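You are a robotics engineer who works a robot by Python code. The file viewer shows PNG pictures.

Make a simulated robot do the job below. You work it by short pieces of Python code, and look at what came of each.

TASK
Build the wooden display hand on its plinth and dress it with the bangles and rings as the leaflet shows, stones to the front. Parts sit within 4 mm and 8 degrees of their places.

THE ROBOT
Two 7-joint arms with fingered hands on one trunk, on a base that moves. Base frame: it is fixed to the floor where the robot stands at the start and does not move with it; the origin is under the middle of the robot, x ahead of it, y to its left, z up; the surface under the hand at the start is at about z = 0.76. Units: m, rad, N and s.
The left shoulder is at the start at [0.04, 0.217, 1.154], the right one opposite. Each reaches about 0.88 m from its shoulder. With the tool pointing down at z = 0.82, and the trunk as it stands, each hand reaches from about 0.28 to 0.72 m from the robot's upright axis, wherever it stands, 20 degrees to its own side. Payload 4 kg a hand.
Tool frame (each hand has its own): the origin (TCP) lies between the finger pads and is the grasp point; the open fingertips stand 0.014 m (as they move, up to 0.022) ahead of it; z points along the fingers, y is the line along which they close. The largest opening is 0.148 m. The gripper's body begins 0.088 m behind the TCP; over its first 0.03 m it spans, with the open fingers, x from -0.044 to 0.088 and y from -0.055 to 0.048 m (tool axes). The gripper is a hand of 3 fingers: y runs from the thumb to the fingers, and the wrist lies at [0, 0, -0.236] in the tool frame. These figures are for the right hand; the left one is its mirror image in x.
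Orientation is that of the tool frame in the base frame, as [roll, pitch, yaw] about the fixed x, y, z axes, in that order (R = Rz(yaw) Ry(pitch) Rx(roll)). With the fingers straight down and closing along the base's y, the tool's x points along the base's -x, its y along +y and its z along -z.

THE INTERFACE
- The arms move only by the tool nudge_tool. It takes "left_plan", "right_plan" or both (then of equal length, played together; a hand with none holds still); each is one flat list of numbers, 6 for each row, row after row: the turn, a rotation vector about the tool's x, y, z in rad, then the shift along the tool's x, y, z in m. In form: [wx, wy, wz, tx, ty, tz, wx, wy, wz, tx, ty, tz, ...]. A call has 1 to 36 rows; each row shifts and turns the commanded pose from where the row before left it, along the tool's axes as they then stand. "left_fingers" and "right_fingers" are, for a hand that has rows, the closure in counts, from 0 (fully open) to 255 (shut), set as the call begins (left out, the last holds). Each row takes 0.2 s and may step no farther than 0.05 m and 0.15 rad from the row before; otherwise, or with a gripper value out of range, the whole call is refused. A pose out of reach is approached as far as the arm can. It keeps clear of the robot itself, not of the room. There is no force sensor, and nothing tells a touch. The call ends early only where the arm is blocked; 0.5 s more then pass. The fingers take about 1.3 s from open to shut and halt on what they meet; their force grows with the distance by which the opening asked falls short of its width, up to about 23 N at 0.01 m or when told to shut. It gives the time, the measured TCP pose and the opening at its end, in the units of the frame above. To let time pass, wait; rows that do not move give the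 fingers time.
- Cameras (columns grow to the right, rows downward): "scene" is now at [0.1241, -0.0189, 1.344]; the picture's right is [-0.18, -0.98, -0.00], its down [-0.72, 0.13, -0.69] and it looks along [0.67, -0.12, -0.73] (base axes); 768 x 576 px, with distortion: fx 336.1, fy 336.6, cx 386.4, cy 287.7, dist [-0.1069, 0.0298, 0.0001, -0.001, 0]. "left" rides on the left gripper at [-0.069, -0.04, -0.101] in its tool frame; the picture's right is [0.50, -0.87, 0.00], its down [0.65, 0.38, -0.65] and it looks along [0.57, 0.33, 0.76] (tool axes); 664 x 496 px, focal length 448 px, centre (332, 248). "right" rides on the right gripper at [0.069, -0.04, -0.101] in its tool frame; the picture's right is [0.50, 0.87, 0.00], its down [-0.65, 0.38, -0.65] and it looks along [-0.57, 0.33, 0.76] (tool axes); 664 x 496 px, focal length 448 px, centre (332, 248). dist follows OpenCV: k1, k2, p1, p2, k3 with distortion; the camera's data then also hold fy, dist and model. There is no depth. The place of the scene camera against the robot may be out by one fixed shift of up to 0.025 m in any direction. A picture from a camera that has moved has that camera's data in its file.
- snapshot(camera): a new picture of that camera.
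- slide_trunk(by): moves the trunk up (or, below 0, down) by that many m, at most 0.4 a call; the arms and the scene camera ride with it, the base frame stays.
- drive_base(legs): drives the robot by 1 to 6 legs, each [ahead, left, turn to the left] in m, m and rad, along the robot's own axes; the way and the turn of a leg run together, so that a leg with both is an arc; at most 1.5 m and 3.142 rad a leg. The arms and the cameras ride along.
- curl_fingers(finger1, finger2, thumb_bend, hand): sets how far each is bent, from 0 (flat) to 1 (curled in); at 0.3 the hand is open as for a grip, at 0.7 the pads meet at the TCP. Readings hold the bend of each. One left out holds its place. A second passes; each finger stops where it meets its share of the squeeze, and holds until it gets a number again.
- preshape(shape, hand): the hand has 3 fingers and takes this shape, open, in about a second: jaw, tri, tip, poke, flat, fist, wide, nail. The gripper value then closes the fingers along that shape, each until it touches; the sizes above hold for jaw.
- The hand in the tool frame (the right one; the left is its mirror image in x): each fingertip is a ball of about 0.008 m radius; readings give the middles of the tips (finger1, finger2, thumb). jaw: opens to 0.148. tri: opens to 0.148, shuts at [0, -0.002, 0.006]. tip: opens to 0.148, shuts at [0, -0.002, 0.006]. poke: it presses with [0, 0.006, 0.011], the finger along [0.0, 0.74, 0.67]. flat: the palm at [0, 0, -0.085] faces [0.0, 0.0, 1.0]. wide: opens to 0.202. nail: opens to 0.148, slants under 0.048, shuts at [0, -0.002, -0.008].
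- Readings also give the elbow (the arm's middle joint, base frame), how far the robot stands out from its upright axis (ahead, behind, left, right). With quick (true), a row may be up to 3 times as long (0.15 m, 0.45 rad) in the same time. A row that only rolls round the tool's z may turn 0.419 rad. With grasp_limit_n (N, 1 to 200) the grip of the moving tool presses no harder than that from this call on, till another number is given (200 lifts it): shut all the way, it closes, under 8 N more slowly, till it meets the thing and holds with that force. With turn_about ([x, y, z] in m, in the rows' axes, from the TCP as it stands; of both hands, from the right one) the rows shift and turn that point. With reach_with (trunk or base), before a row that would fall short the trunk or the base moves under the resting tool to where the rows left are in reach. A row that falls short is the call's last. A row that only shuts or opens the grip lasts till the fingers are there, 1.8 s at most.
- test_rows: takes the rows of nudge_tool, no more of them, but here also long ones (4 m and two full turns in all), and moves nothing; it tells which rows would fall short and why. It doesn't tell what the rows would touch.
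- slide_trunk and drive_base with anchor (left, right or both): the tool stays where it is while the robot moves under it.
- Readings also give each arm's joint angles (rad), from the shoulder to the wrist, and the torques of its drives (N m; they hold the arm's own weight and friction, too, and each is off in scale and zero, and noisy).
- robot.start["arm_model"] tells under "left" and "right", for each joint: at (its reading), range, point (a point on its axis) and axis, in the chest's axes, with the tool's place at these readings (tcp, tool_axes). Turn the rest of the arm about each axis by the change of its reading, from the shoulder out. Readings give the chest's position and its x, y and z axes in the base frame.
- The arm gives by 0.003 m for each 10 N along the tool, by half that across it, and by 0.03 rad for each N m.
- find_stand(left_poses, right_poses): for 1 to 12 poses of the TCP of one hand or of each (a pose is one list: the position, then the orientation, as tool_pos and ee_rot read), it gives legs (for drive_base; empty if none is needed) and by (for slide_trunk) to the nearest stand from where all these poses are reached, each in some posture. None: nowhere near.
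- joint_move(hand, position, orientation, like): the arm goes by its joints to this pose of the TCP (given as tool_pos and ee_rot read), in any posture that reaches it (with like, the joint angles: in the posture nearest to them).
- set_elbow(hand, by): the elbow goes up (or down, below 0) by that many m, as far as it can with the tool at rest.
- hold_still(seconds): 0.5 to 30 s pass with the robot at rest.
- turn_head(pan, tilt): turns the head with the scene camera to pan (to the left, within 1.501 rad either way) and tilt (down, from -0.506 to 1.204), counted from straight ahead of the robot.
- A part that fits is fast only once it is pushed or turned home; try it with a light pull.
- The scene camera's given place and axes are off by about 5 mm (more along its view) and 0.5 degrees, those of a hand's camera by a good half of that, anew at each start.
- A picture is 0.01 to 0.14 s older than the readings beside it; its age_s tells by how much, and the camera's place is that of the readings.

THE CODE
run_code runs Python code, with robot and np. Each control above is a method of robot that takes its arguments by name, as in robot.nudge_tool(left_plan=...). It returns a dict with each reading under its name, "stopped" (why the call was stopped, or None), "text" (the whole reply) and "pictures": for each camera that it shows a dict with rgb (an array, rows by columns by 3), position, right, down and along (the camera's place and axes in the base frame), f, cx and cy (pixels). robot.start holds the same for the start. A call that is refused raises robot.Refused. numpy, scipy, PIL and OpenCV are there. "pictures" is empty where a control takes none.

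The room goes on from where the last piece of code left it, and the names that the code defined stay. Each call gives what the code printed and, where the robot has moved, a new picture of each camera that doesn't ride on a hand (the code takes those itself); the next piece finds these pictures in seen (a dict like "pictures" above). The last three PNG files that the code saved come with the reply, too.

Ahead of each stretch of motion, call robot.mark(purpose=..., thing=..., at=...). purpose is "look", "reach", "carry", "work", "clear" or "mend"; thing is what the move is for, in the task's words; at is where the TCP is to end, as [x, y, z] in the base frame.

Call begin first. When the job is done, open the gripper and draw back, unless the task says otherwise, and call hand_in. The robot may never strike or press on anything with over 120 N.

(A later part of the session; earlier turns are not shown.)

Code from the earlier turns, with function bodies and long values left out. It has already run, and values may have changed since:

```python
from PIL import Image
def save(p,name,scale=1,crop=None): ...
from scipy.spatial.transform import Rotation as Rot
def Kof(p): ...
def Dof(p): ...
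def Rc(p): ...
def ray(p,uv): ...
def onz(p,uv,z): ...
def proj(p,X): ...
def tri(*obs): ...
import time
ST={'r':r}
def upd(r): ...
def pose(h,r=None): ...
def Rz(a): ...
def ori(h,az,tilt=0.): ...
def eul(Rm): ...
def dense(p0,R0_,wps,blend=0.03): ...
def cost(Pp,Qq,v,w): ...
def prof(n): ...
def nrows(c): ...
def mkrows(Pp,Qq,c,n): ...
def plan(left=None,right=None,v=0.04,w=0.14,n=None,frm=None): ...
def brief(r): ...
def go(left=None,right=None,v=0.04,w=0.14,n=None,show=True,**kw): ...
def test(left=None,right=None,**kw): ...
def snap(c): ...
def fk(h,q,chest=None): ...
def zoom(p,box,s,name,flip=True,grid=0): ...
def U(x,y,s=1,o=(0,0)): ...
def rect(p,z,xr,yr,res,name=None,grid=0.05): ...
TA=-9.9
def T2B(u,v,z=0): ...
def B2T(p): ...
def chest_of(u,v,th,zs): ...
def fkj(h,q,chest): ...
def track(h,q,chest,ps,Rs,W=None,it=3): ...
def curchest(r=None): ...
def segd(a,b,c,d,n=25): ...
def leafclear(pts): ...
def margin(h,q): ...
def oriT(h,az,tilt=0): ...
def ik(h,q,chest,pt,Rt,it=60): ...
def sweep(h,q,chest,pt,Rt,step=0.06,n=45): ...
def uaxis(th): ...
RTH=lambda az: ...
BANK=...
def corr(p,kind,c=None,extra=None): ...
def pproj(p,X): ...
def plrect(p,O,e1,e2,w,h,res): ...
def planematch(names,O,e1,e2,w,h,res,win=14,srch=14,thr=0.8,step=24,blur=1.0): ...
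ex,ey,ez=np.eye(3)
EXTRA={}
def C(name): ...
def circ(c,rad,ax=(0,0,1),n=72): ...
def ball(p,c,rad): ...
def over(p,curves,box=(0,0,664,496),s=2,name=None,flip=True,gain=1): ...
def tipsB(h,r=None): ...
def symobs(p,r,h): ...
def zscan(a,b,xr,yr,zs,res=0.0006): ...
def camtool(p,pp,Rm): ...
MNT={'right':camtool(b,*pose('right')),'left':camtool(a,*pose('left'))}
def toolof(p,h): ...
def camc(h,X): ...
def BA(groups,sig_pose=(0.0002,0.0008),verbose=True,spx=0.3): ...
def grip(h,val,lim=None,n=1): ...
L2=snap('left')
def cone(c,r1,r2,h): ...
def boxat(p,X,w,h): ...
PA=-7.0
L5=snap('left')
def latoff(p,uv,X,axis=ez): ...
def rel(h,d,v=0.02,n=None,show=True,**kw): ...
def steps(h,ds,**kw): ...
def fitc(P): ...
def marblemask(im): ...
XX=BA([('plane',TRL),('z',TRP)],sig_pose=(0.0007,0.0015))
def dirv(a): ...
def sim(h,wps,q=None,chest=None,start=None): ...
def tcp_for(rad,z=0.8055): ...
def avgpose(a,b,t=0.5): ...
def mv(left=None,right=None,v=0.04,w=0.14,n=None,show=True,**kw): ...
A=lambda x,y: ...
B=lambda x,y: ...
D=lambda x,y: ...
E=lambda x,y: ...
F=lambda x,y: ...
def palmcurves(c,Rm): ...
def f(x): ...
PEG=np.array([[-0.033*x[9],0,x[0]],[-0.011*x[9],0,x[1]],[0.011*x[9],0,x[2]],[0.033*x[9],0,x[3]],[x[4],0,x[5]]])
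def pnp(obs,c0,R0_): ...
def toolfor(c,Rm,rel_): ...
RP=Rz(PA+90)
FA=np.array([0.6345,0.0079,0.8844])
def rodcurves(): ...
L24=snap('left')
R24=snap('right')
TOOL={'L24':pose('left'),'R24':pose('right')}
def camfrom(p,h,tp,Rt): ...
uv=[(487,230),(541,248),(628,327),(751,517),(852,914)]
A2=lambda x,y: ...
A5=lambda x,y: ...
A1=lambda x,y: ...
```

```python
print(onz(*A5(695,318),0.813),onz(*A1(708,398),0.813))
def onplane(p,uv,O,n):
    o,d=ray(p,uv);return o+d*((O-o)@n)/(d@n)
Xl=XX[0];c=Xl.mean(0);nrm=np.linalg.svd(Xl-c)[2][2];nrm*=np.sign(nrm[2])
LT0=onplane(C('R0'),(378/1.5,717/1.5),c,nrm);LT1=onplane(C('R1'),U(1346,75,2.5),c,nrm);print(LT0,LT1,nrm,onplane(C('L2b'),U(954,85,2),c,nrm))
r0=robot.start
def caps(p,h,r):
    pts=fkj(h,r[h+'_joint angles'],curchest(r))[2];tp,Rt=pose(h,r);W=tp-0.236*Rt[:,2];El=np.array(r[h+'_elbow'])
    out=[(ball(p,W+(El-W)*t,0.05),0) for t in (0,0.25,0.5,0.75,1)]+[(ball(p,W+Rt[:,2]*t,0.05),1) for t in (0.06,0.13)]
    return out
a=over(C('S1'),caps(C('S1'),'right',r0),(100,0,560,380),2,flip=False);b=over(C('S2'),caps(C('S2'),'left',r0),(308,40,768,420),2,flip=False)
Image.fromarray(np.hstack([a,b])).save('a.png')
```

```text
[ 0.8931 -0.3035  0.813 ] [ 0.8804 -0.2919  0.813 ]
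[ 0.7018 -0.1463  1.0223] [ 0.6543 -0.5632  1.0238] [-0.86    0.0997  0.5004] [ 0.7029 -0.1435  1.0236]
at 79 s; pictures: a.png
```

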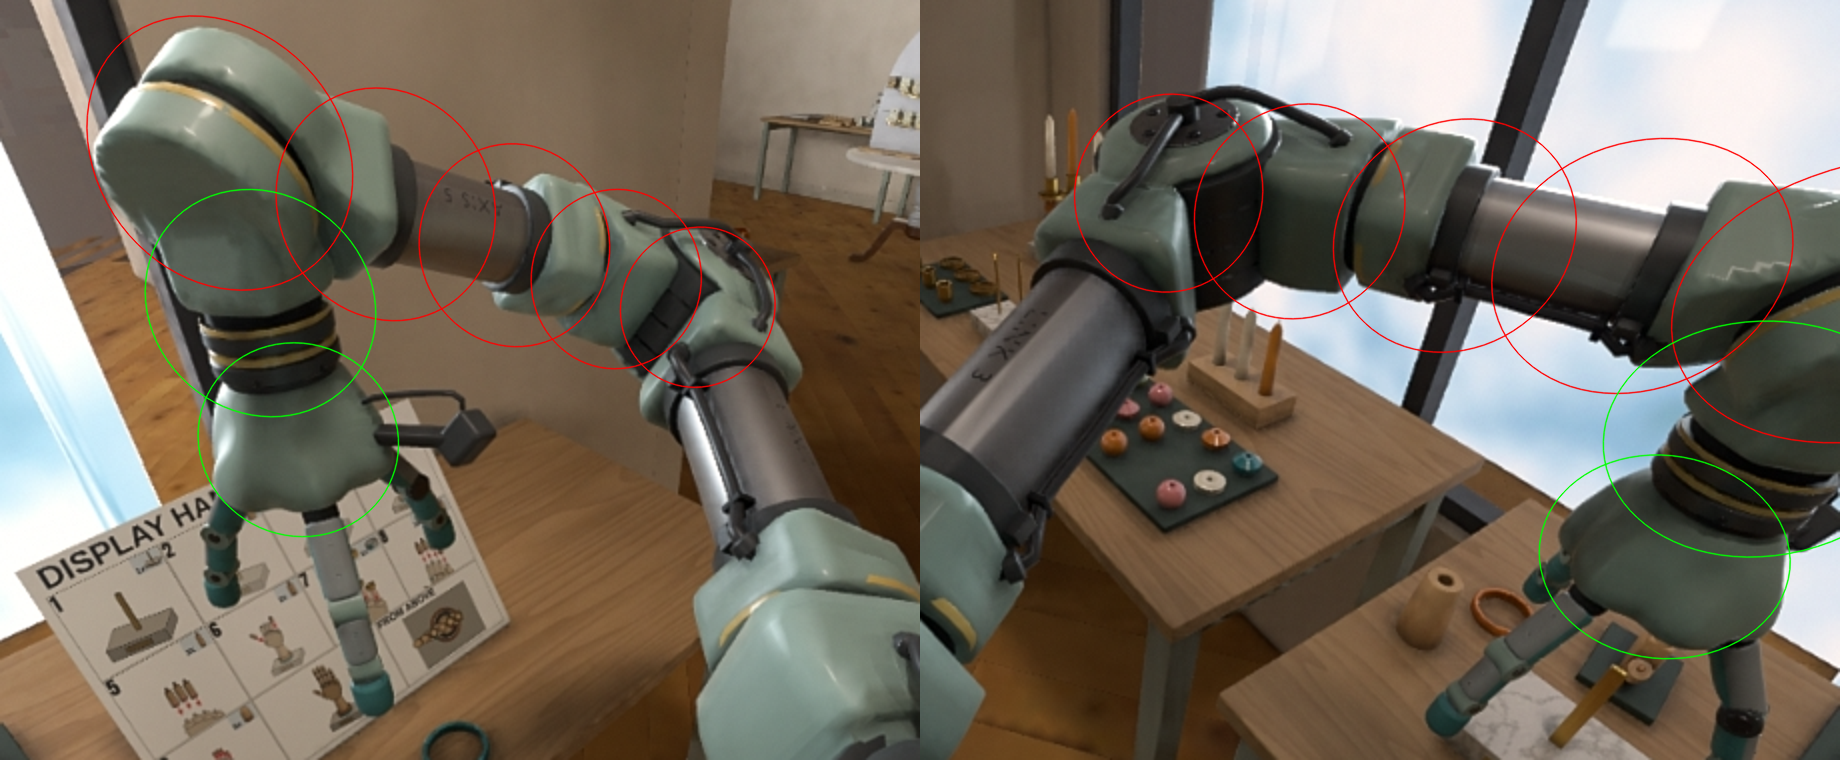

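```python
LT0=np.array([0.707,-0.146,1.022]);LT1=np.array([0.659,-0.563,1.022])
PARTS=dict(long2=(0.8523,-0.2534,'L'),long1=(0.8465,-0.297,'L'),long3=(0.8785,-0.3873,'L'),medA=(0.9095,-0.2195,'M'),med4=(0.8931,-0.3035,'M'),med3=(0.8853,-0.3441,'M'),med1=(0.8298,-0.3791,'M'),med2=(0.8704,-0.4279,'M'),short=(0.8723,-0.463,'S'),tipA=(0.8181,-0.2517,'T'),tipB=(0.7966,-0.3088,'T'),tipC=(0.7893,-0.3532,'T'),tipD=(0.8238,-0.3389,'T'),tipE=(0.8569,-0.3362,'T'),silver=(0.8454,-0.2141,'R'),red=(0.9154,-0.2569,'R'),gold=(0.804,-0.4465,'R'))
ZG=dict(L=0.8145,M=0.803,S=0.794,T=0.792,R=0.785)
TH=33.
def RTH(az): return Rz(PA)@Rot.from_euler('x',-TH,degrees=True).as_matrix()@Rz(-PA)@ori('right',az)
def pathq(h,q,ch,wps,sub=4):
    p0,Rm,_,_=fkj(h,q,ch);Pp,Qq=dense(p0,Rm,wps);Pp=Pp[::-1][::sub][::-1];Qm=Qq.as_matrix()[::-1][::sub][::-1]
    qs=track(h,q,ch,Pp,Qm,it=2);err=np.linalg.norm(fkj(h,qs[-1],ch)[0]-Pp[-1]);return qs,err
def cyc(q,ch,names):
    out=[];mm=np.full(7,9.)
    for n in names:
        x,y,k=PARTS[n];Ra=ori('right',83)
        qs,e=pathq('right',q,ch,[([x,y,1.09],Ra,0.05),([x,y,ZG[k]],Ra)]);q=qs[-1];cl=min(leafclear(fkj('right',a,ch)[2]) for a in qs[-8:]);q4=q[3];mm=np.minimum(mm,np.min([margin('right',a) for a in qs],0))
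        if n=='tipA': pl_=[([x,y,1.1],Ra,0.05),([0.65,0.1,1.12],RTH(170),0.03),([0.643,0.085,0.975],RTH(203))]
        else: pl_=[([x,y,1.1],Ra,0.05),([0.634,0.0,1.11],ori('right',23))]
        qs,e2=pathq('right',q,ch,pl_);q=qs[-1];mm=np.minimum(mm,np.min([margin('right',a) for a in qs],0))
        out.append((cl,q4,max(e,e2)))
        if n=='tipA': q=pathq('right',q,ch,[([0.65,0.1,1.12],RTH(170)),([0.66,0.0,1.12],ori('right',110))])[0][-1]
    return np.array(out),mm,q
t0=time.time();names=['tipC','short','red','gold','tipA']
for th in (55,65):
  for vs in (-0.17,-0.11):
    for zs in (1.2,1.25):
        t=np.radians(th);va=vs-0.035*np.sin(t)+0.217*np.cos(t);ch=chest_of(uaxis(th),va,th,zs)
        res=[q for q in sweep('right',[1.6,1.0,-1.2,1.6,-2.0,2.0,1.5],ch,np.array([0.634,0,1.11]),ori('right',23),0.2,10) if margin('right',q).min()>0.05]
        res.sort(key=lambda q:fkj('right',q,ch)[2][3][2])
        for q in res[1::3]:
            o,mm,qe=cyc(q,ch,names)
            print(th,vs,zs,'el %.2f->%.2f'%(fkj('right',q,ch)[2][3][2],fkj('right',qe,ch)[2][3][2]),'cl',np.round(o[:,0],3),'q4',np.round(o[:,1],2),'err %.4f'%o[:,2].max(),'marg',np.round(mm,2))
print(time.time()-t0)
```

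```text
55 -0.17 1.2 el 1.22->1.30 cl [0.072 0.104 0.092 0.021 0.094] q4 [1.52 0.77 0.79 1.27 1.46] err 0.0000 marg [ 0.33  0.56 -0.05  0.47 -0.18 -0.11  0.21]
55 -0.17 1.2 el 1.26->1.27 cl [0.041 0.109 0.103 0.006 0.086] q4 [1.52 0.77 0.79 1.27 1.46] err 0.0000 marg [ 0.15  0.43 -0.29  0.47 -1.5  -2.21  0.2 ]
55 -0.17 1.2 el 1.31->1.32 cl [0.007 0.044 0.113 0.018 0.095] q4 [1.52 0.77 0.79 1.27 1.46] err 0.0000 marg [-0.37  0.37 -0.53  0.47 -0.33 -0.41  0.12]
55 -0.17 1.2 el 1.36->1.22 cl [0.003 0.033 0.109 0.008 0.065] q4 [1.52 0.77 0.79 1.27 1.46] err 0.0000 marg [-0.28  0.2  -0.37  0.47 -1.59 -2.22  0.17]
55 -0.17 1.2 el 1.42->1.31 cl [0.076 0.082 0.114 0.006 0.091] q4 [1.52 0.77 0.79 1.27 1.46] err 0.0001 marg [-0.76  0.46 -1.73  0.47 -1.47 -2.29  0.12]
55 -0.17 1.25 el 1.23->1.26 cl [0.084 0.102 0.089 0.094 0.093] q4 [1.42 0.57 0.58 1.15 1.36] err 0.0000 marg [1.09 0.74 0.22 0.42 0.29 0.2  0.32]
55 -0.17 1.25 el 1.26->1.32 cl [0.086 0.11  0.103 0.051 0.1  ] q4 [1.42 0.57 0.58 1.15 1.36] err 0.0001 marg [ 0.29  0.64 -0.38  0.42  0.22  0.35  0.13]
55 -0.17 1.25 el 1.31->1.43 cl [0.09  0.114 0.112 0.012 0.106] q4 [1.42 0.57 0.58 1.15 1.36] err 0.0001 marg [-0.01  0.36 -0.61  0.42 -0.04  0.09  0.01]
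55 -0.11 1.2 el 1.22->1.25 cl [0.056 0.094 0.108 0.009 0.086] q4 [1.48 0.56 0.84 1.16 1.48] err 0.0001 marg [ 0.31  0.46  0.06  0.36 -1.48 -2.28  0.22]
55 -0.11 1.2 el 1.25->1.22 cl [0.022 0.098 0.005 0.009 0.081] q4 [1.48 0.56 0.84 1.16 1.48] err 0.0001 marg [ 0.07  0.33  0.    0.36 -1.52 -2.2   0.24]
55 -0.11 1.2 el 1.30->1.22 cl [0.003 0.098 0.005 0.008 0.08 ] q4 [1.48 0.56 0.84 1.16 1.48] err 0.0001 marg [ 0.06  0.33  0.06  0.36 -1.52 -2.19  0.26]
55 -0.11 1.2 el 1.34->1.22 cl [0.004 0.098 0.006 0.011 0.081] q4 [1.48 0.56 0.84 1.16 1.48] err 0.0001 marg [ 0.    0.35  0.05  0.36 -1.51 -2.21  0.2 ]
55 -0.11 1.2 el 1.40->1.22 cl [0.077 0.088 0.082 0.07  0.084] q4 [1.48 0.56 0.84 1.16 1.48] err 0.0001 marg [-2.12 -0.06 -2.99  0.36 -0.2  -0.28  0.14]
55 -0.11 1.25 el 1.23->1.22 cl [0.084 0.111 0.076 0.092 0.087] q4 [1.38 1.08 0.64 1.03 1.38] err 0.0712 marg [ 1.19  0.55  0.56  0.3  -0.14 -0.26  0.48]
55 -0.11 1.25 el 1.26->1.24 cl [0.083 0.107 0.102 0.074 0.097] q4 [1.38 0.82 0.64 1.03 1.38] err 0.0402 marg [ 0.54  0.67 -0.52  0.3   0.31  0.16  0.24]
55 -0.11 1.25 el 1.30->1.39 cl [0.052 0.104 0.118 0.022 0.082] q4 [1.38 0.52 0.64 1.03 1.38] err 0.0156 marg [-0.68  0.42 -1.46  0.3   0.02  0.04  0.03]
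55 -0.11 1.25 el 1.35->1.22 cl [0.019 0.07  0.122 0.019 0.085] q4 [1.38 0.72 0.64 1.03 1.38] err 0.0467 marg [-1.95 -0.03 -2.29  0.3  -0.17 -0.28  0.03]
65 -0.17 1.2 el 1.23->1.24 cl [0.03  0.052 0.132 0.007 0.096] q4 [1.64 1.   1.01 1.41 1.59] err 0.0001 marg [ 0.43  0.28 -0.1   0.39 -1.55 -2.27  0.12]
65 -0.17 1.2 el 1.27->1.21 cl [0.001 0.086 0.119 0.029 0.097] q4 [1.64 1.   1.01 1.41 1.58] err 0.0000 marg [-0.01  0.33  0.03  0.39 -0.21 -0.35  0.04]
65 -0.17 1.2 el 1.31->1.21 cl [0.004 0.021 0.106 0.006 0.097] q4 [1.64 1.   1.02 1.41 1.58] err 0.0000 marg [ 0.05  0.24  0.15  0.39 -1.55 -2.28  0.12]
65 -0.17 1.25 el 1.23->1.22 cl [0.092 0.138 0.118 0.094 0.104] q4 [1.55 0.86 0.87 1.3  1.48] err 0.0001 marg [ 1.18  0.45  0.01  0.33 -0.08 -0.23  0.38]
65 -0.17 1.25 el 1.26->1.24 cl [0.08  0.116 0.13  0.057 0.108] q4 [1.55 0.86 0.87 1.3  1.48] err 0.0005 marg [ 0.46  0.5  -0.67  0.33  0.38  0.15  0.14]
65 -0.17 1.25 el 1.30->1.39 cl [0.04  0.067 0.143 0.013 0.102] q4 [1.55 0.86 0.87 1.3  1.48] err 0.0001 marg [-0.78  0.26 -1.72  0.33  0.06  0.01 -0.08]
65 -0.11 1.2 el 1.23->1.21 cl [0.032 0.06  0.134 0.01  0.008] q4 [1.6  0.85 1.05 1.31 1.6 ] err 0.0001 marg [-1.69  0.03 -1.52  0.17 -1.34 -1.15  0.16]
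65 -0.11 1.2 el 1.26->1.32 cl [0.009 0.015 0.116 0.005 0.098] q4 [1.6  0.85 1.05 1.31 1.6 ] err 0.0001 marg [-0.14 -0.05  0.33  0.29 -1.28 -2.21  0.09]
65 -0.11 1.2 el 1.29->1.21 cl [0.006 0.054 0.14  0.007 0.005] q4 [1.6  0.85 1.05 1.31 1.6 ] err 0.0001 marg [-0.4   0.09 -0.27  0.29 -0.85 -1.71  0.1 ]
65 -0.11 1.2 el 1.33->1.21 cl [0.001 0.008 0.019 0.008 0.005] q4 [1.6  0.85 1.05 1.31 1.6 ] err 0.0001 marg [-3.54  0.1  -2.01  0.29 -1.52 -1.52  0.11]
65 -0.11 1.25 el 1.23->1.26 cl [0.088 0.133 0.125 0.088 0.017] q4 [1.5  0.68 0.91 1.19 1.5 ] err 0.0002 marg [-0.4   0.1  -0.18  0.22  0.07 -0.14  0.38]
65 -0.11 1.25 el 1.26->1.22 cl [0.068 0.101 0.132 0.066 0.105] q4 [1.5  0.68 0.91 1.19 1.5 ] err 0.0000 marg [ 0.49  0.39 -0.49  0.22 -0.14 -0.31  0.18]
65 -0.11 1.25 el 1.29->1.26 cl [0.038 0.071 0.149 0.015 0.017] q4 [1.5  0.68 0.91 1.19 1.5 ] err 0.0003 marg [-1.32  0.25 -1.23  0.22  0.04 -0.14 -0.03]
4.858491659164429
at 79 s; pictures: none, as the robot has not moved
```

```python
HUB=np.array([0.634,0.0,1.10])
def evalq(q,ch,names):
    out=[];mm=np.full(7,9.);mx=0
    for n in names:
        if n in PARTS:
            x,y,k=PARTS[n];Ra=ori('right',83 if x<0.835 and k!='R' else 23)
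            qs,e=pathq('right',q,ch,[([x,y,1.09],Ra,0.06),([x,y,ZG[k]],Ra)]);cl=min(leafclear(fkj('right',a,ch)[2]) for a in qs[-8:]);out.append((cl,qs[-1][3],e))
        elif n=='thumb':
            qs,e=pathq('right',q,ch,[([0.645,0.09,1.1],RTH(113),0.03),([0.646,0.10,1.0],RTH(203),0.02),([0.643,0.075,0.955],RTH(203))]);qt=qs[-1]
        else: qs,e=pathq('right',q,ch,[([0.63,-0.025,1.0],ori('right',23))])
        mm=np.minimum(mm,np.min([margin('right',a) for a in qs],0))
    return np.array(out),mm,qt
names=['tipC','tipB','gold','short','red','thumb','low']
for th in (52,60,68):
  for vs in (-0.2,-0.15):
    for zs in (1.21,1.26):
        t=np.radians(th);va=vs-0.035*np.sin(t)+0.217*np.cos(t);ch=chest_of(uaxis(th),va,th,zs)
        res=[q for q in sweep('right',[1.6,1.0,-1.2,1.6,-2.0,2.0,1.5],ch,HUB,ori('right',23),0.15,10) if margin('right',q).min()>0.05]
        res.sort(key=lambda q:fkj('right',q,ch)[2][3][2])
        for q in res[1:8:3]:
            o,mm,qt=evalq(q,ch,names)
            print(th,vs,zs,'el %.2f'%fkj('right',q,ch)[2][3][2],'cl',np.round(o[:,0],3),'q4',np.round(o[:,1],2),'err %.4f'%o[:,2].max(),'marg',np.round(mm,2))
```

```text
52 -0.2 1.21 el 1.21 cl [0.075 0.075 0.08  0.087 0.059] q4 [1.47 1.47 1.24 0.72 0.6 ] err 0.0000 marg [1.07 0.56 0.45 0.47 0.1  0.14 0.51]
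52 -0.2 1.21 el 1.24 cl [0.077 0.078 0.082 0.094 0.07 ] q4 [1.47 1.47 1.24 0.72 0.6 ] err 0.0000 marg [1.03 0.54 0.18 0.47 0.17 0.26 0.3 ]
52 -0.2 1.21 el 1.27 cl [0.079 0.081 0.091 0.1   0.08 ] q4 [1.47 1.47 1.24 0.72 0.6 ] err 0.0002 marg [ 0.73  0.53 -0.4   0.47  0.12  0.2   0.15]
52 -0.2 1.26 el 1.22 cl [0.079 0.077 0.085 0.084 0.088] q4 [ 1.37  1.36  1.12  0.46 -0.07] err 0.0113 marg [ 1.2   0.56  0.51 -0.1   0.06  0.16  0.53]
52 -0.2 1.26 el 1.24 cl [0.082 0.082 0.09  0.092 0.083] q4 [ 1.37  1.36  1.12  0.46 -0.07] err 0.0103 marg [ 1.16  0.55  0.45 -0.11  0.31  0.37  0.31]
52 -0.2 1.26 el 1.28 cl [0.085 0.086 0.093 0.097 0.075] q4 [ 1.37  1.36  1.12  0.46 -0.07] err 0.0093 marg [ 1.12  0.54  0.31 -0.11  0.43  0.47  0.15]
52 -0.15 1.21 el 1.22 cl [0.074 0.077 0.079 0.085 0.067] q4 [1.45 1.48 1.17 0.58 0.69] err 0.0000 marg [1.05 0.72 0.22 0.33 0.02 0.21 0.41]
52 -0.15 1.21 el 1.24 cl [0.075 0.079 0.079 0.091 0.079] q4 [1.45 1.48 1.17 0.58 0.69] err 0.0022 marg [ 0.77  0.71 -0.4   0.33  0.06  0.21  0.23]
52 -0.15 1.21 el 1.28 cl [0.062 0.082 0.029 0.096 0.089] q4 [1.45 1.48 1.17 0.58 0.69] err 0.0010 marg [ 0.22  0.61 -0.66  0.33 -0.03  0.08  0.11]
52 -0.15 1.26 el 1.21 cl [0.081 0.08  0.087 0.083 0.075] q4 [1.35 1.37 1.04 0.03 0.39] err 0.0073 marg [ 1.19  0.71  0.56 -0.    0.13  0.16  0.5 ]
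52 -0.15 1.26 el 1.24 cl [0.082 0.083 0.09  0.076 0.081] q4 [1.35 1.37 1.04 0.05 0.39] err 0.0058 marg [1.15 0.72 0.5  0.01 0.36 0.36 0.29]
52 -0.15 1.26 el 1.27 cl [0.085 0.086 0.094 0.069 0.087] q4 [1.35 1.37 1.04 0.   0.39] err 0.0065 marg [ 1.11  0.7   0.08 -0.03  0.38  0.49  0.14]
60 -0.2 1.21 el 1.22 cl [0.079 0.085 0.072 0.118 0.083] q4 [1.58 1.57 1.36 0.93 0.84] err 0.0000 marg [1.   0.66 0.06 0.41 0.18 0.2  0.34]
60 -0.2 1.21 el 1.24 cl [0.069 0.086 0.036 0.123 0.096] q4 [1.58 1.57 1.36 0.93 0.84] err 0.0001 marg [ 0.55  0.57 -0.16  0.41  0.04  0.2   0.16]
60 -0.2 1.21 el 1.28 cl [0.025 0.09  0.004 0.078 0.107] q4 [1.58 1.57 1.36 0.93 0.84] err 0.0005 marg [ 0.12  0.4  -0.57  0.41 -0.1   0.02  0.03]
60 -0.2 1.26 el 1.22 cl [0.09  0.09  0.101 0.12  0.079] q4 [1.47 1.47 1.24 0.76 0.65] err 0.0000 marg [1.2  0.58 0.53 0.41 0.09 0.16 0.43]
60 -0.2 1.26 el 1.24 cl [0.091 0.092 0.101 0.126 0.093] q4 [1.47 1.47 1.24 0.76 0.64] err 0.0000 marg [1.16 0.65 0.18 0.41 0.34 0.35 0.21]
60 -0.2 1.26 el 1.27 cl [0.092 0.094 0.093 0.131 0.105] q4 [1.47 1.47 1.24 0.76 0.64] err 0.0008 marg [ 0.63  0.66 -0.58  0.41  0.43  0.45  0.06]
60 -0.15 1.21 el 1.21 cl [0.071 0.081 0.061 0.118 0.095] q4 [1.56 1.58 1.29 0.82 0.91] err 0.0001 marg [0.96 0.59 0.12 0.27 0.21 0.19 0.3 ]
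60 -0.15 1.21 el 1.24 cl [0.048 0.074 0.031 0.108 0.106] q4 [1.56 1.58 1.29 0.83 0.91] err 0.0267 marg [ 0.62  0.5  -0.18  0.27  0.11  0.21  0.14]
60 -0.15 1.21 el 1.27 cl [0.018 0.034 0.009 0.068 0.114] q4 [1.56 1.58 1.29 0.82 0.91] err 0.0000 marg [ 0.24  0.38 -0.33  0.27 -0.08  0.02  0.03]
60 -0.15 1.26 el 1.21 cl [0.09  0.092 0.101 0.118 0.086] q4 [1.45 1.47 1.17 0.63 0.73] err 0.0000 marg [1.2  0.49 0.41 0.27 0.18 0.17 0.38]
60 -0.15 1.26 el 1.24 cl [0.09  0.092 0.099 0.122 0.102] q4 [1.45 1.47 1.17 0.63 0.73] err 0.0009 marg [ 1.16  0.56 -0.16  0.27  0.4   0.33  0.17]
60 -0.15 1.26 el 1.27 cl [0.088 0.093 0.071 0.126 0.113] q4 [1.45 1.47 1.17 0.63 0.73] err 0.0003 marg [ 0.69  0.59 -0.23  0.27  0.48  0.46  0.04]
68 -0.2 1.21 el 1.21 cl [0.07  0.086 0.055 0.097 0.118] q4 [1.67 1.66 1.46 1.08 1.01] err 0.0000 marg [0.9  0.48 0.05 0.36 0.2  0.18 0.25]
68 -0.2 1.21 el 1.24 cl [0.039 0.065 0.021 0.057 0.126] q4 [1.67 1.66 1.46 1.08 1.01] err 0.0000 marg [ 0.56  0.36 -0.04  0.36  0.21  0.21  0.07]
68 -0.2 1.21 el 1.27 cl [0.009 0.02  0.003 0.026 0.133] q4 [1.67 1.66 1.46 1.08 1.01] err 0.0000 marg [ 0.34  0.26 -0.03  0.36 -0.02  0.   -0.04]
68 -0.2 1.26 el 1.21 cl [0.096 0.099 0.109 0.146 0.109] q4 [1.56 1.56 1.35 0.94 0.85] err 0.0001 marg [1.2  0.39 0.25 0.35 0.14 0.16 0.32]
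68 -0.2 1.26 el 1.24 cl [0.095 0.099 0.095 0.149 0.124] q4 [1.56 1.56 1.35 0.94 0.85] err 0.0015 marg [ 1.13  0.45 -0.27  0.35  0.38  0.32  0.11]
68 -0.2 1.26 el 1.27 cl [0.085 0.098 0.063 0.111 0.134] q4 [1.56 1.56 1.35 0.94 0.85] err 0.0001 marg [ 0.55  0.48 -0.39  0.35  0.47  0.43 -0.03]
68 -0.15 1.21 el 1.21 cl [0.063 0.077 0.05  0.089 0.13 ] q4 [1.65 1.67 1.4  0.99 1.06] err 0.0000 marg [0.92 0.39 0.12 0.22 0.2  0.18 0.18]
68 -0.15 1.21 el 1.24 cl [0.037 0.05  0.023 0.057 0.135] q4 [1.65 1.67 1.4  0.99 1.06] err 0.0000 marg [0.64 0.32 0.13 0.22 0.17 0.24 0.03]
68 -0.15 1.21 el 1.26 cl [0.014 0.019 0.005 0.032 0.141] q4 [1.65 1.67 1.4  0.99 1.06] err 0.0000 marg [ 0.44  0.24  0.14  0.22  0.1   0.02 -0.05]
68 -0.15 1.26 el 1.22 cl [0.096 0.099 0.102 0.146 0.127] q4 [1.54 1.56 1.28 0.84 0.91] err 0.0003 marg [ 1.2   0.32 -0.14  0.22  0.25  0.19  0.23]
68 -0.15 1.26 el 1.24 cl [0.09  0.097 0.082 0.127 0.137] q4 [1.54 1.56 1.28 0.84 0.91] err 0.0009 marg [ 0.7   0.37 -0.61  0.22  0.46  0.3   0.04]
68 -0.15 1.26 el 1.27 cl [0.073 0.09  0.057 0.097 0.143] q4 [1.54 1.56 1.28 0.84 0.91] err 0.0001 marg [ 0.58  0.4  -0.2   0.22  0.47  0.42 -0.07]
at 79 s; pictures: none, as the robot has not moved
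```

```python
ax0=np.array(ST['r']['robot x, y, heading']);print(ax0)
for nm,pts in (('L24',[(908,320),(917,290),(929,205),(943,135),(959,55)]),('L20',[(893,385),(901,330),(913,270),(926,205),(940,130),(957,50)])):
    for uv in pts:
        o,d=ray(C(nm),U(*uv,2));n=np.cross(d,ez);n/=np.linalg.norm(n);s=(o[:2]-ax0[:2])@n[:2]
        if s<0: n,s=-n,-s
        a=np.degrees(np.arctan2(n[1],n[0])-ax0[2]);t=np.radians(abs(a));tt=((ax0[:2]-o[:2])@d[:2]-0.11*np.linalg.norm(d[:2]))/(d[:2]@d[:2])
        print(nm,'normal %.1f support %.3f model %.3f z %.2f'%(a,s,0.128*np.cos(t)+0.078*np.sin(t)+0.08,o[2]+tt*d[2]))
print([B2T(onz(C('L24'),U(*uv,2),0.7595))[:2] for uv in [(735,160),(910,328),(1190,590)]],[B2T(onz(C('L1'),U(*uv,2),0.7595))[:2] for uv in [(815,990),(1215,585)]])
```

```text
[ 0.1483 -0.0334 -0.167 ]
L24 normal -43.8 support 0.222 model 0.226 z 0.74
L24 normal -44.0 support 0.221 model 0.226 z 0.76
L24 normal -43.7 support 0.224 model 0.226 z 0.81
L24 normal -43.7 support 0.223 model 0.226 z 0.84
L24 normal -43.7 support 0.223 model 0.226 z 0.87
L20 normal -43.8 support 0.224 model 0.226 z 0.74
L20 normal -43.5 support 0.226 model 0.227 z 0.78
L20 normal -43.5 support 0.226 model 0.227 z 0.82
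L20 normal -43.5 support 0.226 model 0.227 z 0.85
L20 normal -43.5 support 0.226 model 0.227 z 0.89
L20 normal -43.5 support 0.226 model 0.227 z 0.92
[array([ 0.4056, -0.2298]), array([ 0.4078, -0.0584]), array([0.4079, 0.1094])] [array([0.404 , 0.2687]), array([ 0.4022, -0.051 ])]
at 79 s; pictures: none, as the robot has not moved
```

```python
TH2=62.;ZS=1.27;UA,VA=0.170,-0.129
ch=chest_of(UA+0.002,VA+0.004,TH2,ZS);print(ch[0])
qr=np.array(ST['r']['right_joint angles']);ql=np.array(ST['r']['left_joint angles'])
print('after drive',fkj('right',qr,ch)[0],fkj('left',ql,ch)[0],fkj('left',ql,ch)[2][3])
qs,e=pathq('right',qr,ch,[(HUB,ori('right',203))],sub=1);qh=qs[-1];print('hub',np.round(qh,2),fkj('right',qh,ch)[2][3],np.round(np.min([margin('right',a) for a in qs],0),2))
def evalq(q,ch,names,verbose=False):
    out=[];mm=np.full(7,9.)
    for n in names:
        if n in PARTS:
            x,y,k=PARTS[n];Ra=ori('right',90)
            qs,e=pathq('right',q,ch,[([x,y,1.09],Ra,0.06),([x,y,ZG[k]],Ra)],sub=2);cl=min(leafclear(fkj('right',a,ch)[2]) for a in qs[-16:]);out.append((cl,qs[-1][3],e))
        elif n=='thumb': qs,e=pathq('right',q,ch,[([0.646,0.10,1.03],RTH(203),0.02),([0.643,0.075,0.955],RTH(203))],sub=2)
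        else: qs,e=pathq('right',q,ch,[([0.63,-0.025,1.0],ori('right',143))],sub=2)
        m=np.min([margin('right',a) for a in qs],0);mm=np.minimum(mm,m)
        if verbose: print(n,np.round(qs[-1],2),np.round(fkj('right',qs[-1],ch)[2][3],3),np.round(m,2))
    return np.array(out),mm
res=[q for q in sweep('right',qh,ch,HUB,ori('right',203),0.1,12) if margin('right',q).min()>0.05];res.sort(key=lambda q:fkj('right',q,ch)[2][3][2])
for q in res[:14:2]:
    o,mm=evalq(q,ch,names);print('el %.3f'%fkj('right',q,ch)[2][3][2],np.round(q,2),'cl',np.round(o[:,0],3),'q4',np.round(o[:,1],2),'err %.4f'%o[:,2].max(),'marg',np.round(mm,2))
evalq(qh,ch,names,True)
def campose(h,cam,az,tilt):
    Rm=ori(h,az,tilt);return np.array(cam)-Rm@MNT[h][0],Rm
OBS=campose('left',[0.385,0.175,1.03],-35,40);print(OBS[0])
qs,e=pathq('left',ql,ch,[OBS],sub=1);print(np.round(qs[-1],2),fkj('left',qs[-1],ch)[2][[3,5]],np.round(np.min([margin('left',a) for a in qs],0),2))
```

```text
[ 0.1479 -0.1527  1.27  ]
after drive [0.4592 0.0952 1.0782] [0.3329 0.2856 1.0577] [0.0611 0.3693 1.2828]
hub [ 1.78  1.02 -1.63  2.03 -2.08  1.99 -0.18] [ 0.703 -0.27   1.315] [1.19 1.09 0.94 0.14 0.47 0.87 0.81]
el 1.227 [ 1.3   0.94 -0.98  2.03 -2.6   2.59 -0.55] cl [0.092 0.092 0.105 0.128 0.06 ] q4 [1.47 1.47 1.24 0.76 0.66] err 0.0000 marg [ 1.44  0.52  0.55  0.38 -0.07  0.15  1.83]
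el 1.239 [ 1.36  0.96 -1.07  2.03 -2.5   2.48 -0.46] cl [0.093 0.093 0.105 0.131 0.075] q4 [1.47 1.47 1.24 0.76 0.66] err 0.0000 marg [1.41 0.57 0.28 0.38 0.08 0.22 1.82]
el 1.253 [ 1.43  0.98 -1.16  2.03 -2.4   2.38 -0.39] cl [0.093 0.094 0.105 0.133 0.088] q4 [1.47 1.47 1.24 0.76 0.66] err 0.0000 marg [ 1.39  0.59 -0.03  0.38  0.22  0.29  1.81]
el 1.267 [ 1.51  1.   -1.27  2.03 -2.31  2.28 -0.32] cl [0.093 0.095 0.102 0.135 0.097] q4 [1.47 1.47 1.24 0.76 0.66] err 0.0015 marg [ 0.8   0.61 -0.6   0.38  0.35  0.36  1.8 ]
el 1.283 [ 1.59  1.01 -1.38  2.03 -2.23  2.18 -0.27] cl [0.094 0.096 0.078 0.137 0.105] q4 [1.47 1.47 1.24 0.76 0.66] err 0.0000 marg [ 0.62  0.61 -0.33  0.38  0.45  0.43  1.8 ]
el 1.299 [ 1.68  1.02 -1.5   2.03 -2.15  2.09 -0.22] cl [0.095 0.097 0.059 0.139 0.111] q4 [1.47 1.47 1.24 0.76 0.66] err 0.0000 marg [ 0.5   0.55 -0.27  0.38  0.42  0.5   1.79]
el 1.315 [ 1.78  1.02 -1.63  2.03 -2.08  1.99 -0.18] cl [0.08  0.098 0.042 0.096 0.116] q4 [1.47 1.47 1.24 0.76 0.66] err 0.0000 marg [-0.04  0.45 -0.81  0.38  0.33  0.51  1.78]
tipC [ 2.54  1.77 -3.16  1.47 -1.99  1.1   1.02] [ 0.612 -0.49   1.195] [ 0.43  0.69 -0.59  0.41  0.47  0.58  1.98]
tipB [ 1.55  1.43 -2.49  1.47 -1.63  0.75  1.22] [ 0.666 -0.422  1.247] [1.14 0.8  0.08 0.44 0.52 0.63 1.78]
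gold [ 2.57  2.12 -2.66  1.24 -2.41  1.54  0.43] [ 0.547 -0.512  1.108] [ 0.4   0.45 -0.09  0.38  0.36  0.51  2.55]
short [ 3.01  1.87 -3.37  0.76 -1.89  1.3   0.27] [ 0.622 -0.459  1.153] [-0.04  0.69 -0.81  0.43  0.33  0.55  2.63]
red [ 0.97  1.09 -1.62  0.66 -1.58  1.18  0.59] [ 0.683 -0.322  1.161] [1.17 1.15 0.9  0.48 0.57 0.74 2.29]
thumb [ 1.55  0.41 -1.99  1.16 -2.06  2.17 -0.58] [ 0.646 -0.058  1.254] [1.19 0.76 0.54 0.49 0.78 0.58 2.31]
low [ 1.43  1.09 -1.53  2.12 -2.26  1.87  0.95] [ 0.703 -0.294  1.247] [1.2  1.42 0.94 0.39 0.61 0.87 2.05]
[0.4881 0.1027 1.0028]
[ 1.01  0.29 -1.15  1.95 -2.4   1.49  1.59] [[0.1252 0.3016 1.0912]
 [0.364  0.1896 1.1835]] [1.37 0.7  1.02 0.57 0.46 0.93 1.41]
at 79 s; pictures: none, as the robot has not moved
```

```python
robot.mark(purpose="clear", thing="palm", at=[0.628,0.01,1.057])
r=upd(robot.slide_trunk(by=0.116));brief(r)
L25=snap('left');R25=snap('right');BANK.update(L25=('left',L25),R25=('right',R25));TOOL.update(L25=pose('left'),R25=pose('right'))
x0,y0,h0=r['robot x, y, heading'];tg=T2B(UA,VA);dh=np.radians(TA+TH2)-h0
ch_=Rz(-np.degrees(h0+dh/2))@np.array([tg[0]-x0,tg[1]-y0,0])*(dh/2)/np.sin(dh/2);print(tg,ch_,dh,r['chest position'])
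zoom(L25,(0,0,664,496),1.5,'l.png');zoom(R25,(0,0,664,496),1.5,'r.png')
```

```text
t=80.7 stopped=None
 left p=[0.629  0.0109 1.0573] rot=[-3.082 -0.002 -1.685] w=0.1126 q=[ 1.6   0.57 -1.55  1.94 -2.22  1.94  0.8 ] el=[0.573 0.291 1.286]
 right p=[ 0.5212 -0.1919  1.0765] rot=[ 2.961  0.298 -2.961] w=0.1469 q=[ 1.36  0.69 -1.2   2.38 -2.39  1.94  2.19] el=[ 0.409 -0.507  1.222]
[ 0.1453 -0.1563  0.    ] [-0.0497 -0.1191  0.    ] 1.0763165402890458 [0.1533, -0.0335, 1.2733]
at 81 s; pictures: scene, l.png, r.png
```

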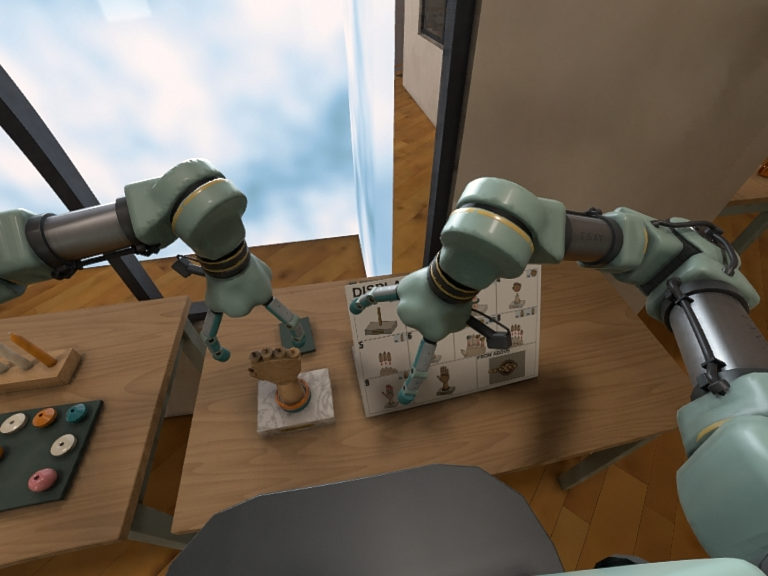

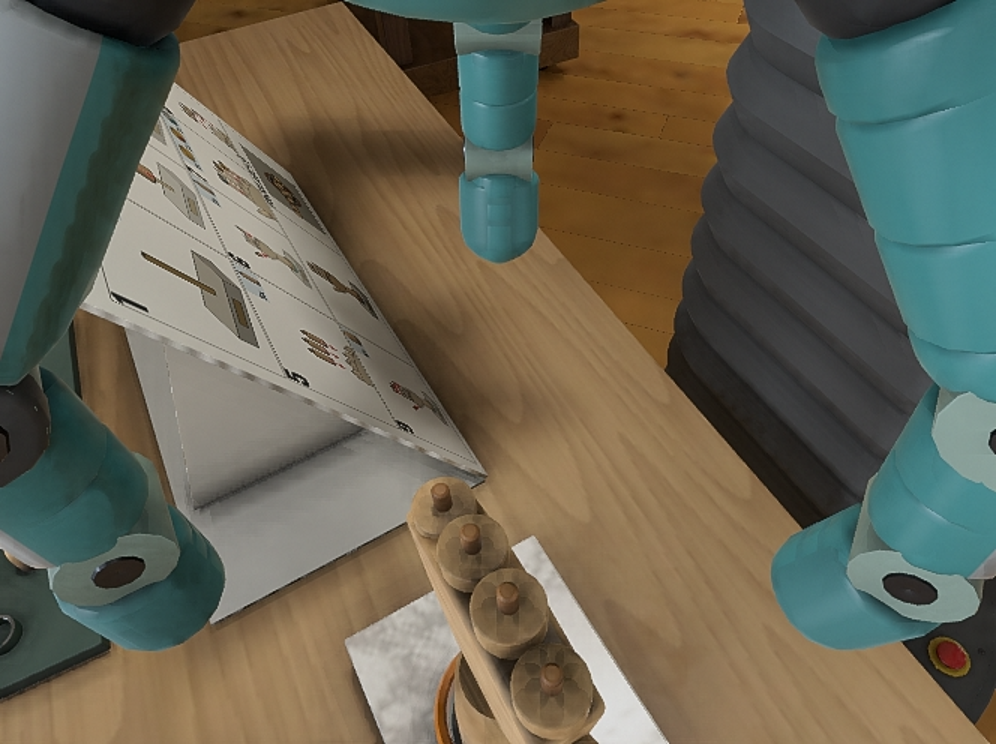

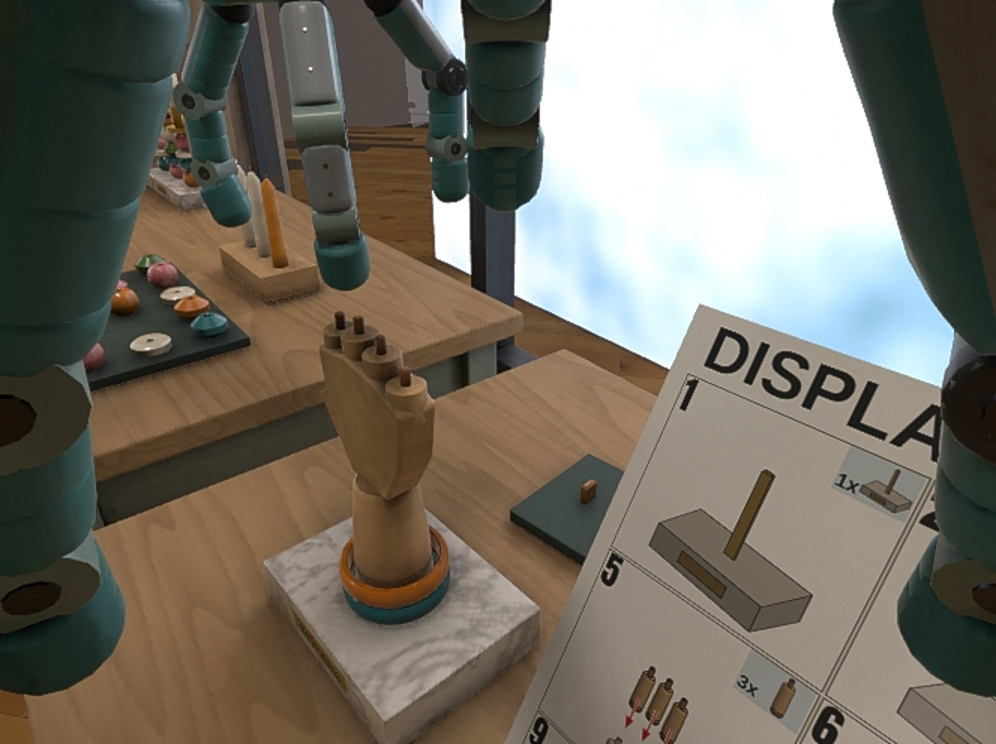

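```python
robot.mark(purpose="reach", thing="long finger piece", at=[0.852,-0.253,0.815])
r=upd(robot.drive_base(legs=[[float(ch_[0]),float(ch_[1]),float(dh)]]));brief(r)
print(r['robot x, y, heading'],B2T(r['robot x, y, heading'][:2]+[0]),np.degrees(r['robot x, y, heading'][2])-TA,r['chest position'])
```

```text
t=84.0 stopped=None
 left p=[0.3295 0.2927 1.0568] rot=[-3.081 -0.003 -0.59 ] w=0.1126 q=[ 1.61  0.57 -1.55  1.94 -2.22  1.94  0.8 ] el=[0.055 0.369 1.285]
 right p=[0.4588 0.1041 1.0783] rot=[ 2.963  0.299 -1.867] w=0.1469 q=[ 1.37  0.68 -1.2   2.38 -2.38  1.94  2.19] el=[ 0.687 -0.143  1.226]
[0.1444, -0.1546, 0.92] [ 0.1688 -0.1275  0.    ] 62.61211715203574 [0.1491, -0.1489, 1.2724]
at 84 s; pictures: scene
```

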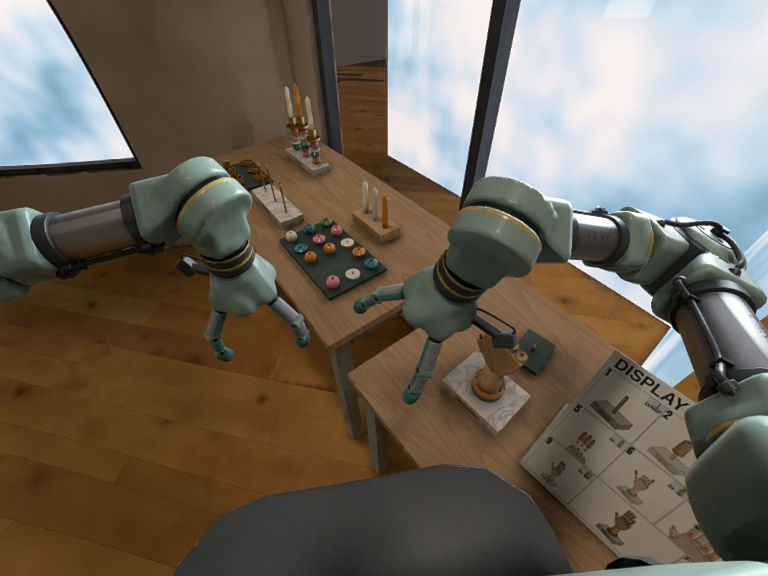

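```python
ch=curchest()
res=[q for q in sweep('right',qh,ch,HUB,ori('right',203),0.03,40) if margin('right',q).min()>0.05]
qH=min(res,key=lambda q:abs(fkj('right',q,ch)[2][3][2]-1.25));print(np.round(qH,2))
x,y,_=PARTS['long2'];Ra=ori('right',90);top=np.array([x,y,1.09])
qs,e=pathq('right',qH,ch,[(top,Ra)],sub=1);qT=qs[-1];print(np.round(qT,2),fkj('right',qT,ch)[2][3])
qs,e=pathq('right',qT,ch,[([x,y,0.8145],Ra)],sub=1);print(np.round(qs[-1],2),fkj('right',qs[-1],ch)[2][3],leafclear(fkj('right',qs[-1],ch)[2]))
q0=np.array(ST['r']['right_joint angles'])
for t in np.linspace(0,1,9):
    p,Rm,pts,_=fkj('right',q0+(qT-q0)*t,ch);print(np.round(p,3),np.round(Rm[:,2],2),np.round(pts[3],3))
qs,e=pathq('right',q0,ch,[(top,Ra)],sub=1);print('by rows',np.round(qs[-1],2),fkj('right',qs[-1],ch)[2][3])
```

```text
[ 1.41  1.01 -1.13  2.06 -2.41  2.39 -0.39]
[ 1.08  1.55 -0.9   1.51 -2.35  2.18  0.63] [ 0.6537 -0.4436  1.2763]
[ 0.66  1.35 -1.19  1.26 -1.92  1.2   1.  ] [ 0.6661 -0.403   1.1952] 0.12374104490040831
[0.456 0.102 1.079] [-0.08  0.33 -0.94] [ 0.688 -0.141  1.223]
[0.519 0.096 1.073] [-0.04  0.29 -0.96] [ 0.697 -0.181  1.22 ]
[0.582 0.078 1.066] [-0.01  0.25 -0.97] [ 0.703 -0.221  1.219]
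[0.644 0.047 1.061] [ 0.01  0.19 -0.98] [ 0.704 -0.262  1.221]
[0.701 0.004 1.057] [ 0.02  0.14 -0.99] [ 0.702 -0.302  1.226]
[ 0.752 -0.05   1.057] [ 0.02  0.09 -1.  ] [ 0.695 -0.34   1.234]
[ 0.795 -0.112  1.062] [ 0.01  0.05 -1.  ] [ 0.685 -0.377  1.245]
[ 0.829 -0.181  1.073] [ 0.01  0.02 -1.  ] [ 0.671 -0.412  1.259]
[ 0.852 -0.253  1.09 ] [ 0.  0. -1.] [ 0.654 -0.444  1.276]
by rows [ 1.37  1.56 -1.2   1.51 -2.34  2.17  0.64] [ 0.6535 -0.4439  1.278 ]
at 84 s; pictures: none, as the robot has not moved
```

```python
def rep(q,wps,h='right',tag=''):
    ch=curchest();qs,e=pathq(h,q,ch,wps,sub=1);P=[fkj(h,a,ch)[2] for a in qs[::2]]+[fkj(h,qs[-1],ch)[2]]
    print(tag,'q',np.round(qs[-1],2),'el',np.round(P[-1][3],3),'leaf %.3f'%min(leafclear(a) for a in P),'marg',np.round(np.min([margin(h,a) for a in qs],0),2),'err %.4f'%e);return qs[-1]
for zt in (1.09,1.12):
    q1=rep(q0,[([0.65,0.0,zt],ori('right',97,8),0.1),([x,y,zt],Ra,0.06),([x,y,0.8145],Ra)],tag='down')
    q2=rep(q1,[([x,y,1.09],Ra,0.06),(HUB,ori('right',203))],tag='hub')
ZT=0.771;HT=dict(L=0.0435,M=0.032,S=0.022,T=0.027,R=0.008)
def fingerspheres(tp,Rt,rad):
    out=[]
    for a in (30,150,270):
        d=dirv(a);l=np.cross(ez,d)
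        for dr,z,lat,rr in ((0,0.006,0.002,0.0085),(0,0.006,-0.002,0.0085),(0.010,0.001,0,0.0105),(0.017,-0.007,0,0.0105),(0.023,-0.017,0,0.011),(0.030,-0.035,0,0.012)):
            out.append((tp+Rt@((rad+dr)*d+lat*l+[0,0,z]),rr))
    return out
def cyld(p,c,rad,z0,z1):
    dr=max(np.linalg.norm(p[:2]-np.array(c[:2]))-rad,0);dz=max(p[2]-z1,z0-p[2],0);return np.hypot(dr,dz)
PEGS_=[(0.8289,-0.4332),(0.871,-0.4852),(0.8433,-0.3463)]
def trayclear(n,az,rad=0.023,z=None):
    x,y,k=PARTS[n];sp=fingerspheres(np.array([x,y,z or ZG[k]]),ori('right',az),rad);best=(1,'')
    for m,(a,b,kk) in PARTS.items():
        if m==n or m in GONE: continue
        for c,rr in sp:
            d=cyld(c,(a,b),0.0105 if kk=='R' else 0.008,ZT,ZT+HT[kk])
            if kk in 'LMS': d=min(d,cyld(c,(a,b),0.003,ZT,ZT+HT[kk]+0.0095))
            best=min(best,(round(d-rr,4),m))
    return best
GONE=set()
for n in ('long2','long1','long3'): print(n,[(az,)+trayclear(n,az) for az in range(50,170,20)])
```

```text
down q [ 1.02  1.36 -1.67  1.26 -1.76  1.08  1.03] el [ 0.675 -0.392  1.215] leaf 0.132 marg [1.45 1.   0.89 0.14 0.48 0.73 0.81] err 0.0000
hub q [ 1.61  1.04 -1.41  2.06 -2.21  2.15 -0.24] el [ 0.708 -0.265  1.287] leaf 0.132 marg [1.36 1.   0.89 0.45 0.55 0.68 1.97] err 0.0000
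down q [ 1.08  1.36 -1.76  1.26 -1.74  1.06  1.04] el [ 0.677 -0.39   1.219] leaf 0.133 marg [1.32 1.   0.8  0.14 0.48 0.58 0.81] err 0.0000
hub q [ 1.66  1.04 -1.47  2.06 -2.17  2.1  -0.22] el [ 0.707 -0.267  1.295] leaf 0.133 marg [1.31 1.   0.8  0.45 0.55 0.7  1.96] err 0.0000
long2 [(50, np.float64(0.0025), 'tipA'), (70, np.float64(0.0027), 'tipA'), (90, np.float64(0.0057), 'tipA'), (110, np.float64(0.0055), 'long1'), (130, np.float64(-0.0047), 'long1'), (150, np.float64(-0.0067), 'long1')]
long1 [(50, np.float64(0.005), 'tipE'), (70, np.float64(-0.0047), 'long2'), (90, np.float64(-0.0067), 'long2'), (110, np.float64(-0.0006), 'med4'), (130, np.float64(0.0044), 'med4'), (150, np.float64(0.0055), 'tipE')]
long3 [(50, np.float64(0.0005), 'med1'), (70, np.float64(-0.0004), 'med3'), (90, np.float64(-0.0012), 'med3'), (110, np.float64(0.0056), 'med2'), (130, np.float64(-0.0033), 'med2'), (150, np.float64(-0.0024), 'med2')]
at 84 s; pictures: none, as the robot has not moved
```

```python
CMD={h:pose(h) for h in ('left','right')}
def shot(h,name):
    "picture with its pose taken as the mean of the two readings"
    p=snap(h);tp,Rt=avgpose(pose(h),toolof(p,h),0.4);q=camfrom(p,h,tp,Rt);BANK[name]=(h,q);TOOL[name]=(tp,Rt);EXTRA.pop(name,None);return C(name)
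Ra=ori('right',100)
r=mv(right=[([0.65,0.0,1.09],ori('right',101,8),0.1),([x,y,1.09],Ra,0.06),([x,y,0.875],Ra)],left=[OBS],right_fingers=203,left_fingers=0)
r=upd(robot.turn_head(pan=-0.9,tilt=0.72))
p=shot('right','T1');pl=shot('left','O1')
zoom(p,(0,0,664,496),2,'r.png');zoom(pl,(0,0,664,496),2,'l.png')
```

```text
t=89.4 n=20 left p=[0.4856 0.1023 1.0041] err mm [-2.5 -0.4  1.3] mrad [ 2.  3. -1.] w=0.1479 q=[ 1.01  0.29 -1.17  1.96 -2.41  1.48  1.6 ] el=[0.12  0.3   1.096]
t=89.4 n=20 right p=[ 0.8516 -0.2548  0.8746] err mm [-0.7 -1.4 -0.4] mrad [5. 1. 3.] w=0.0301 q=[ 1.08  1.46 -1.58  1.41 -1.88  1.25  0.86] el=[ 0.664 -0.422  1.243]
at 91 s; pictures: scene, r.png, l.png
```

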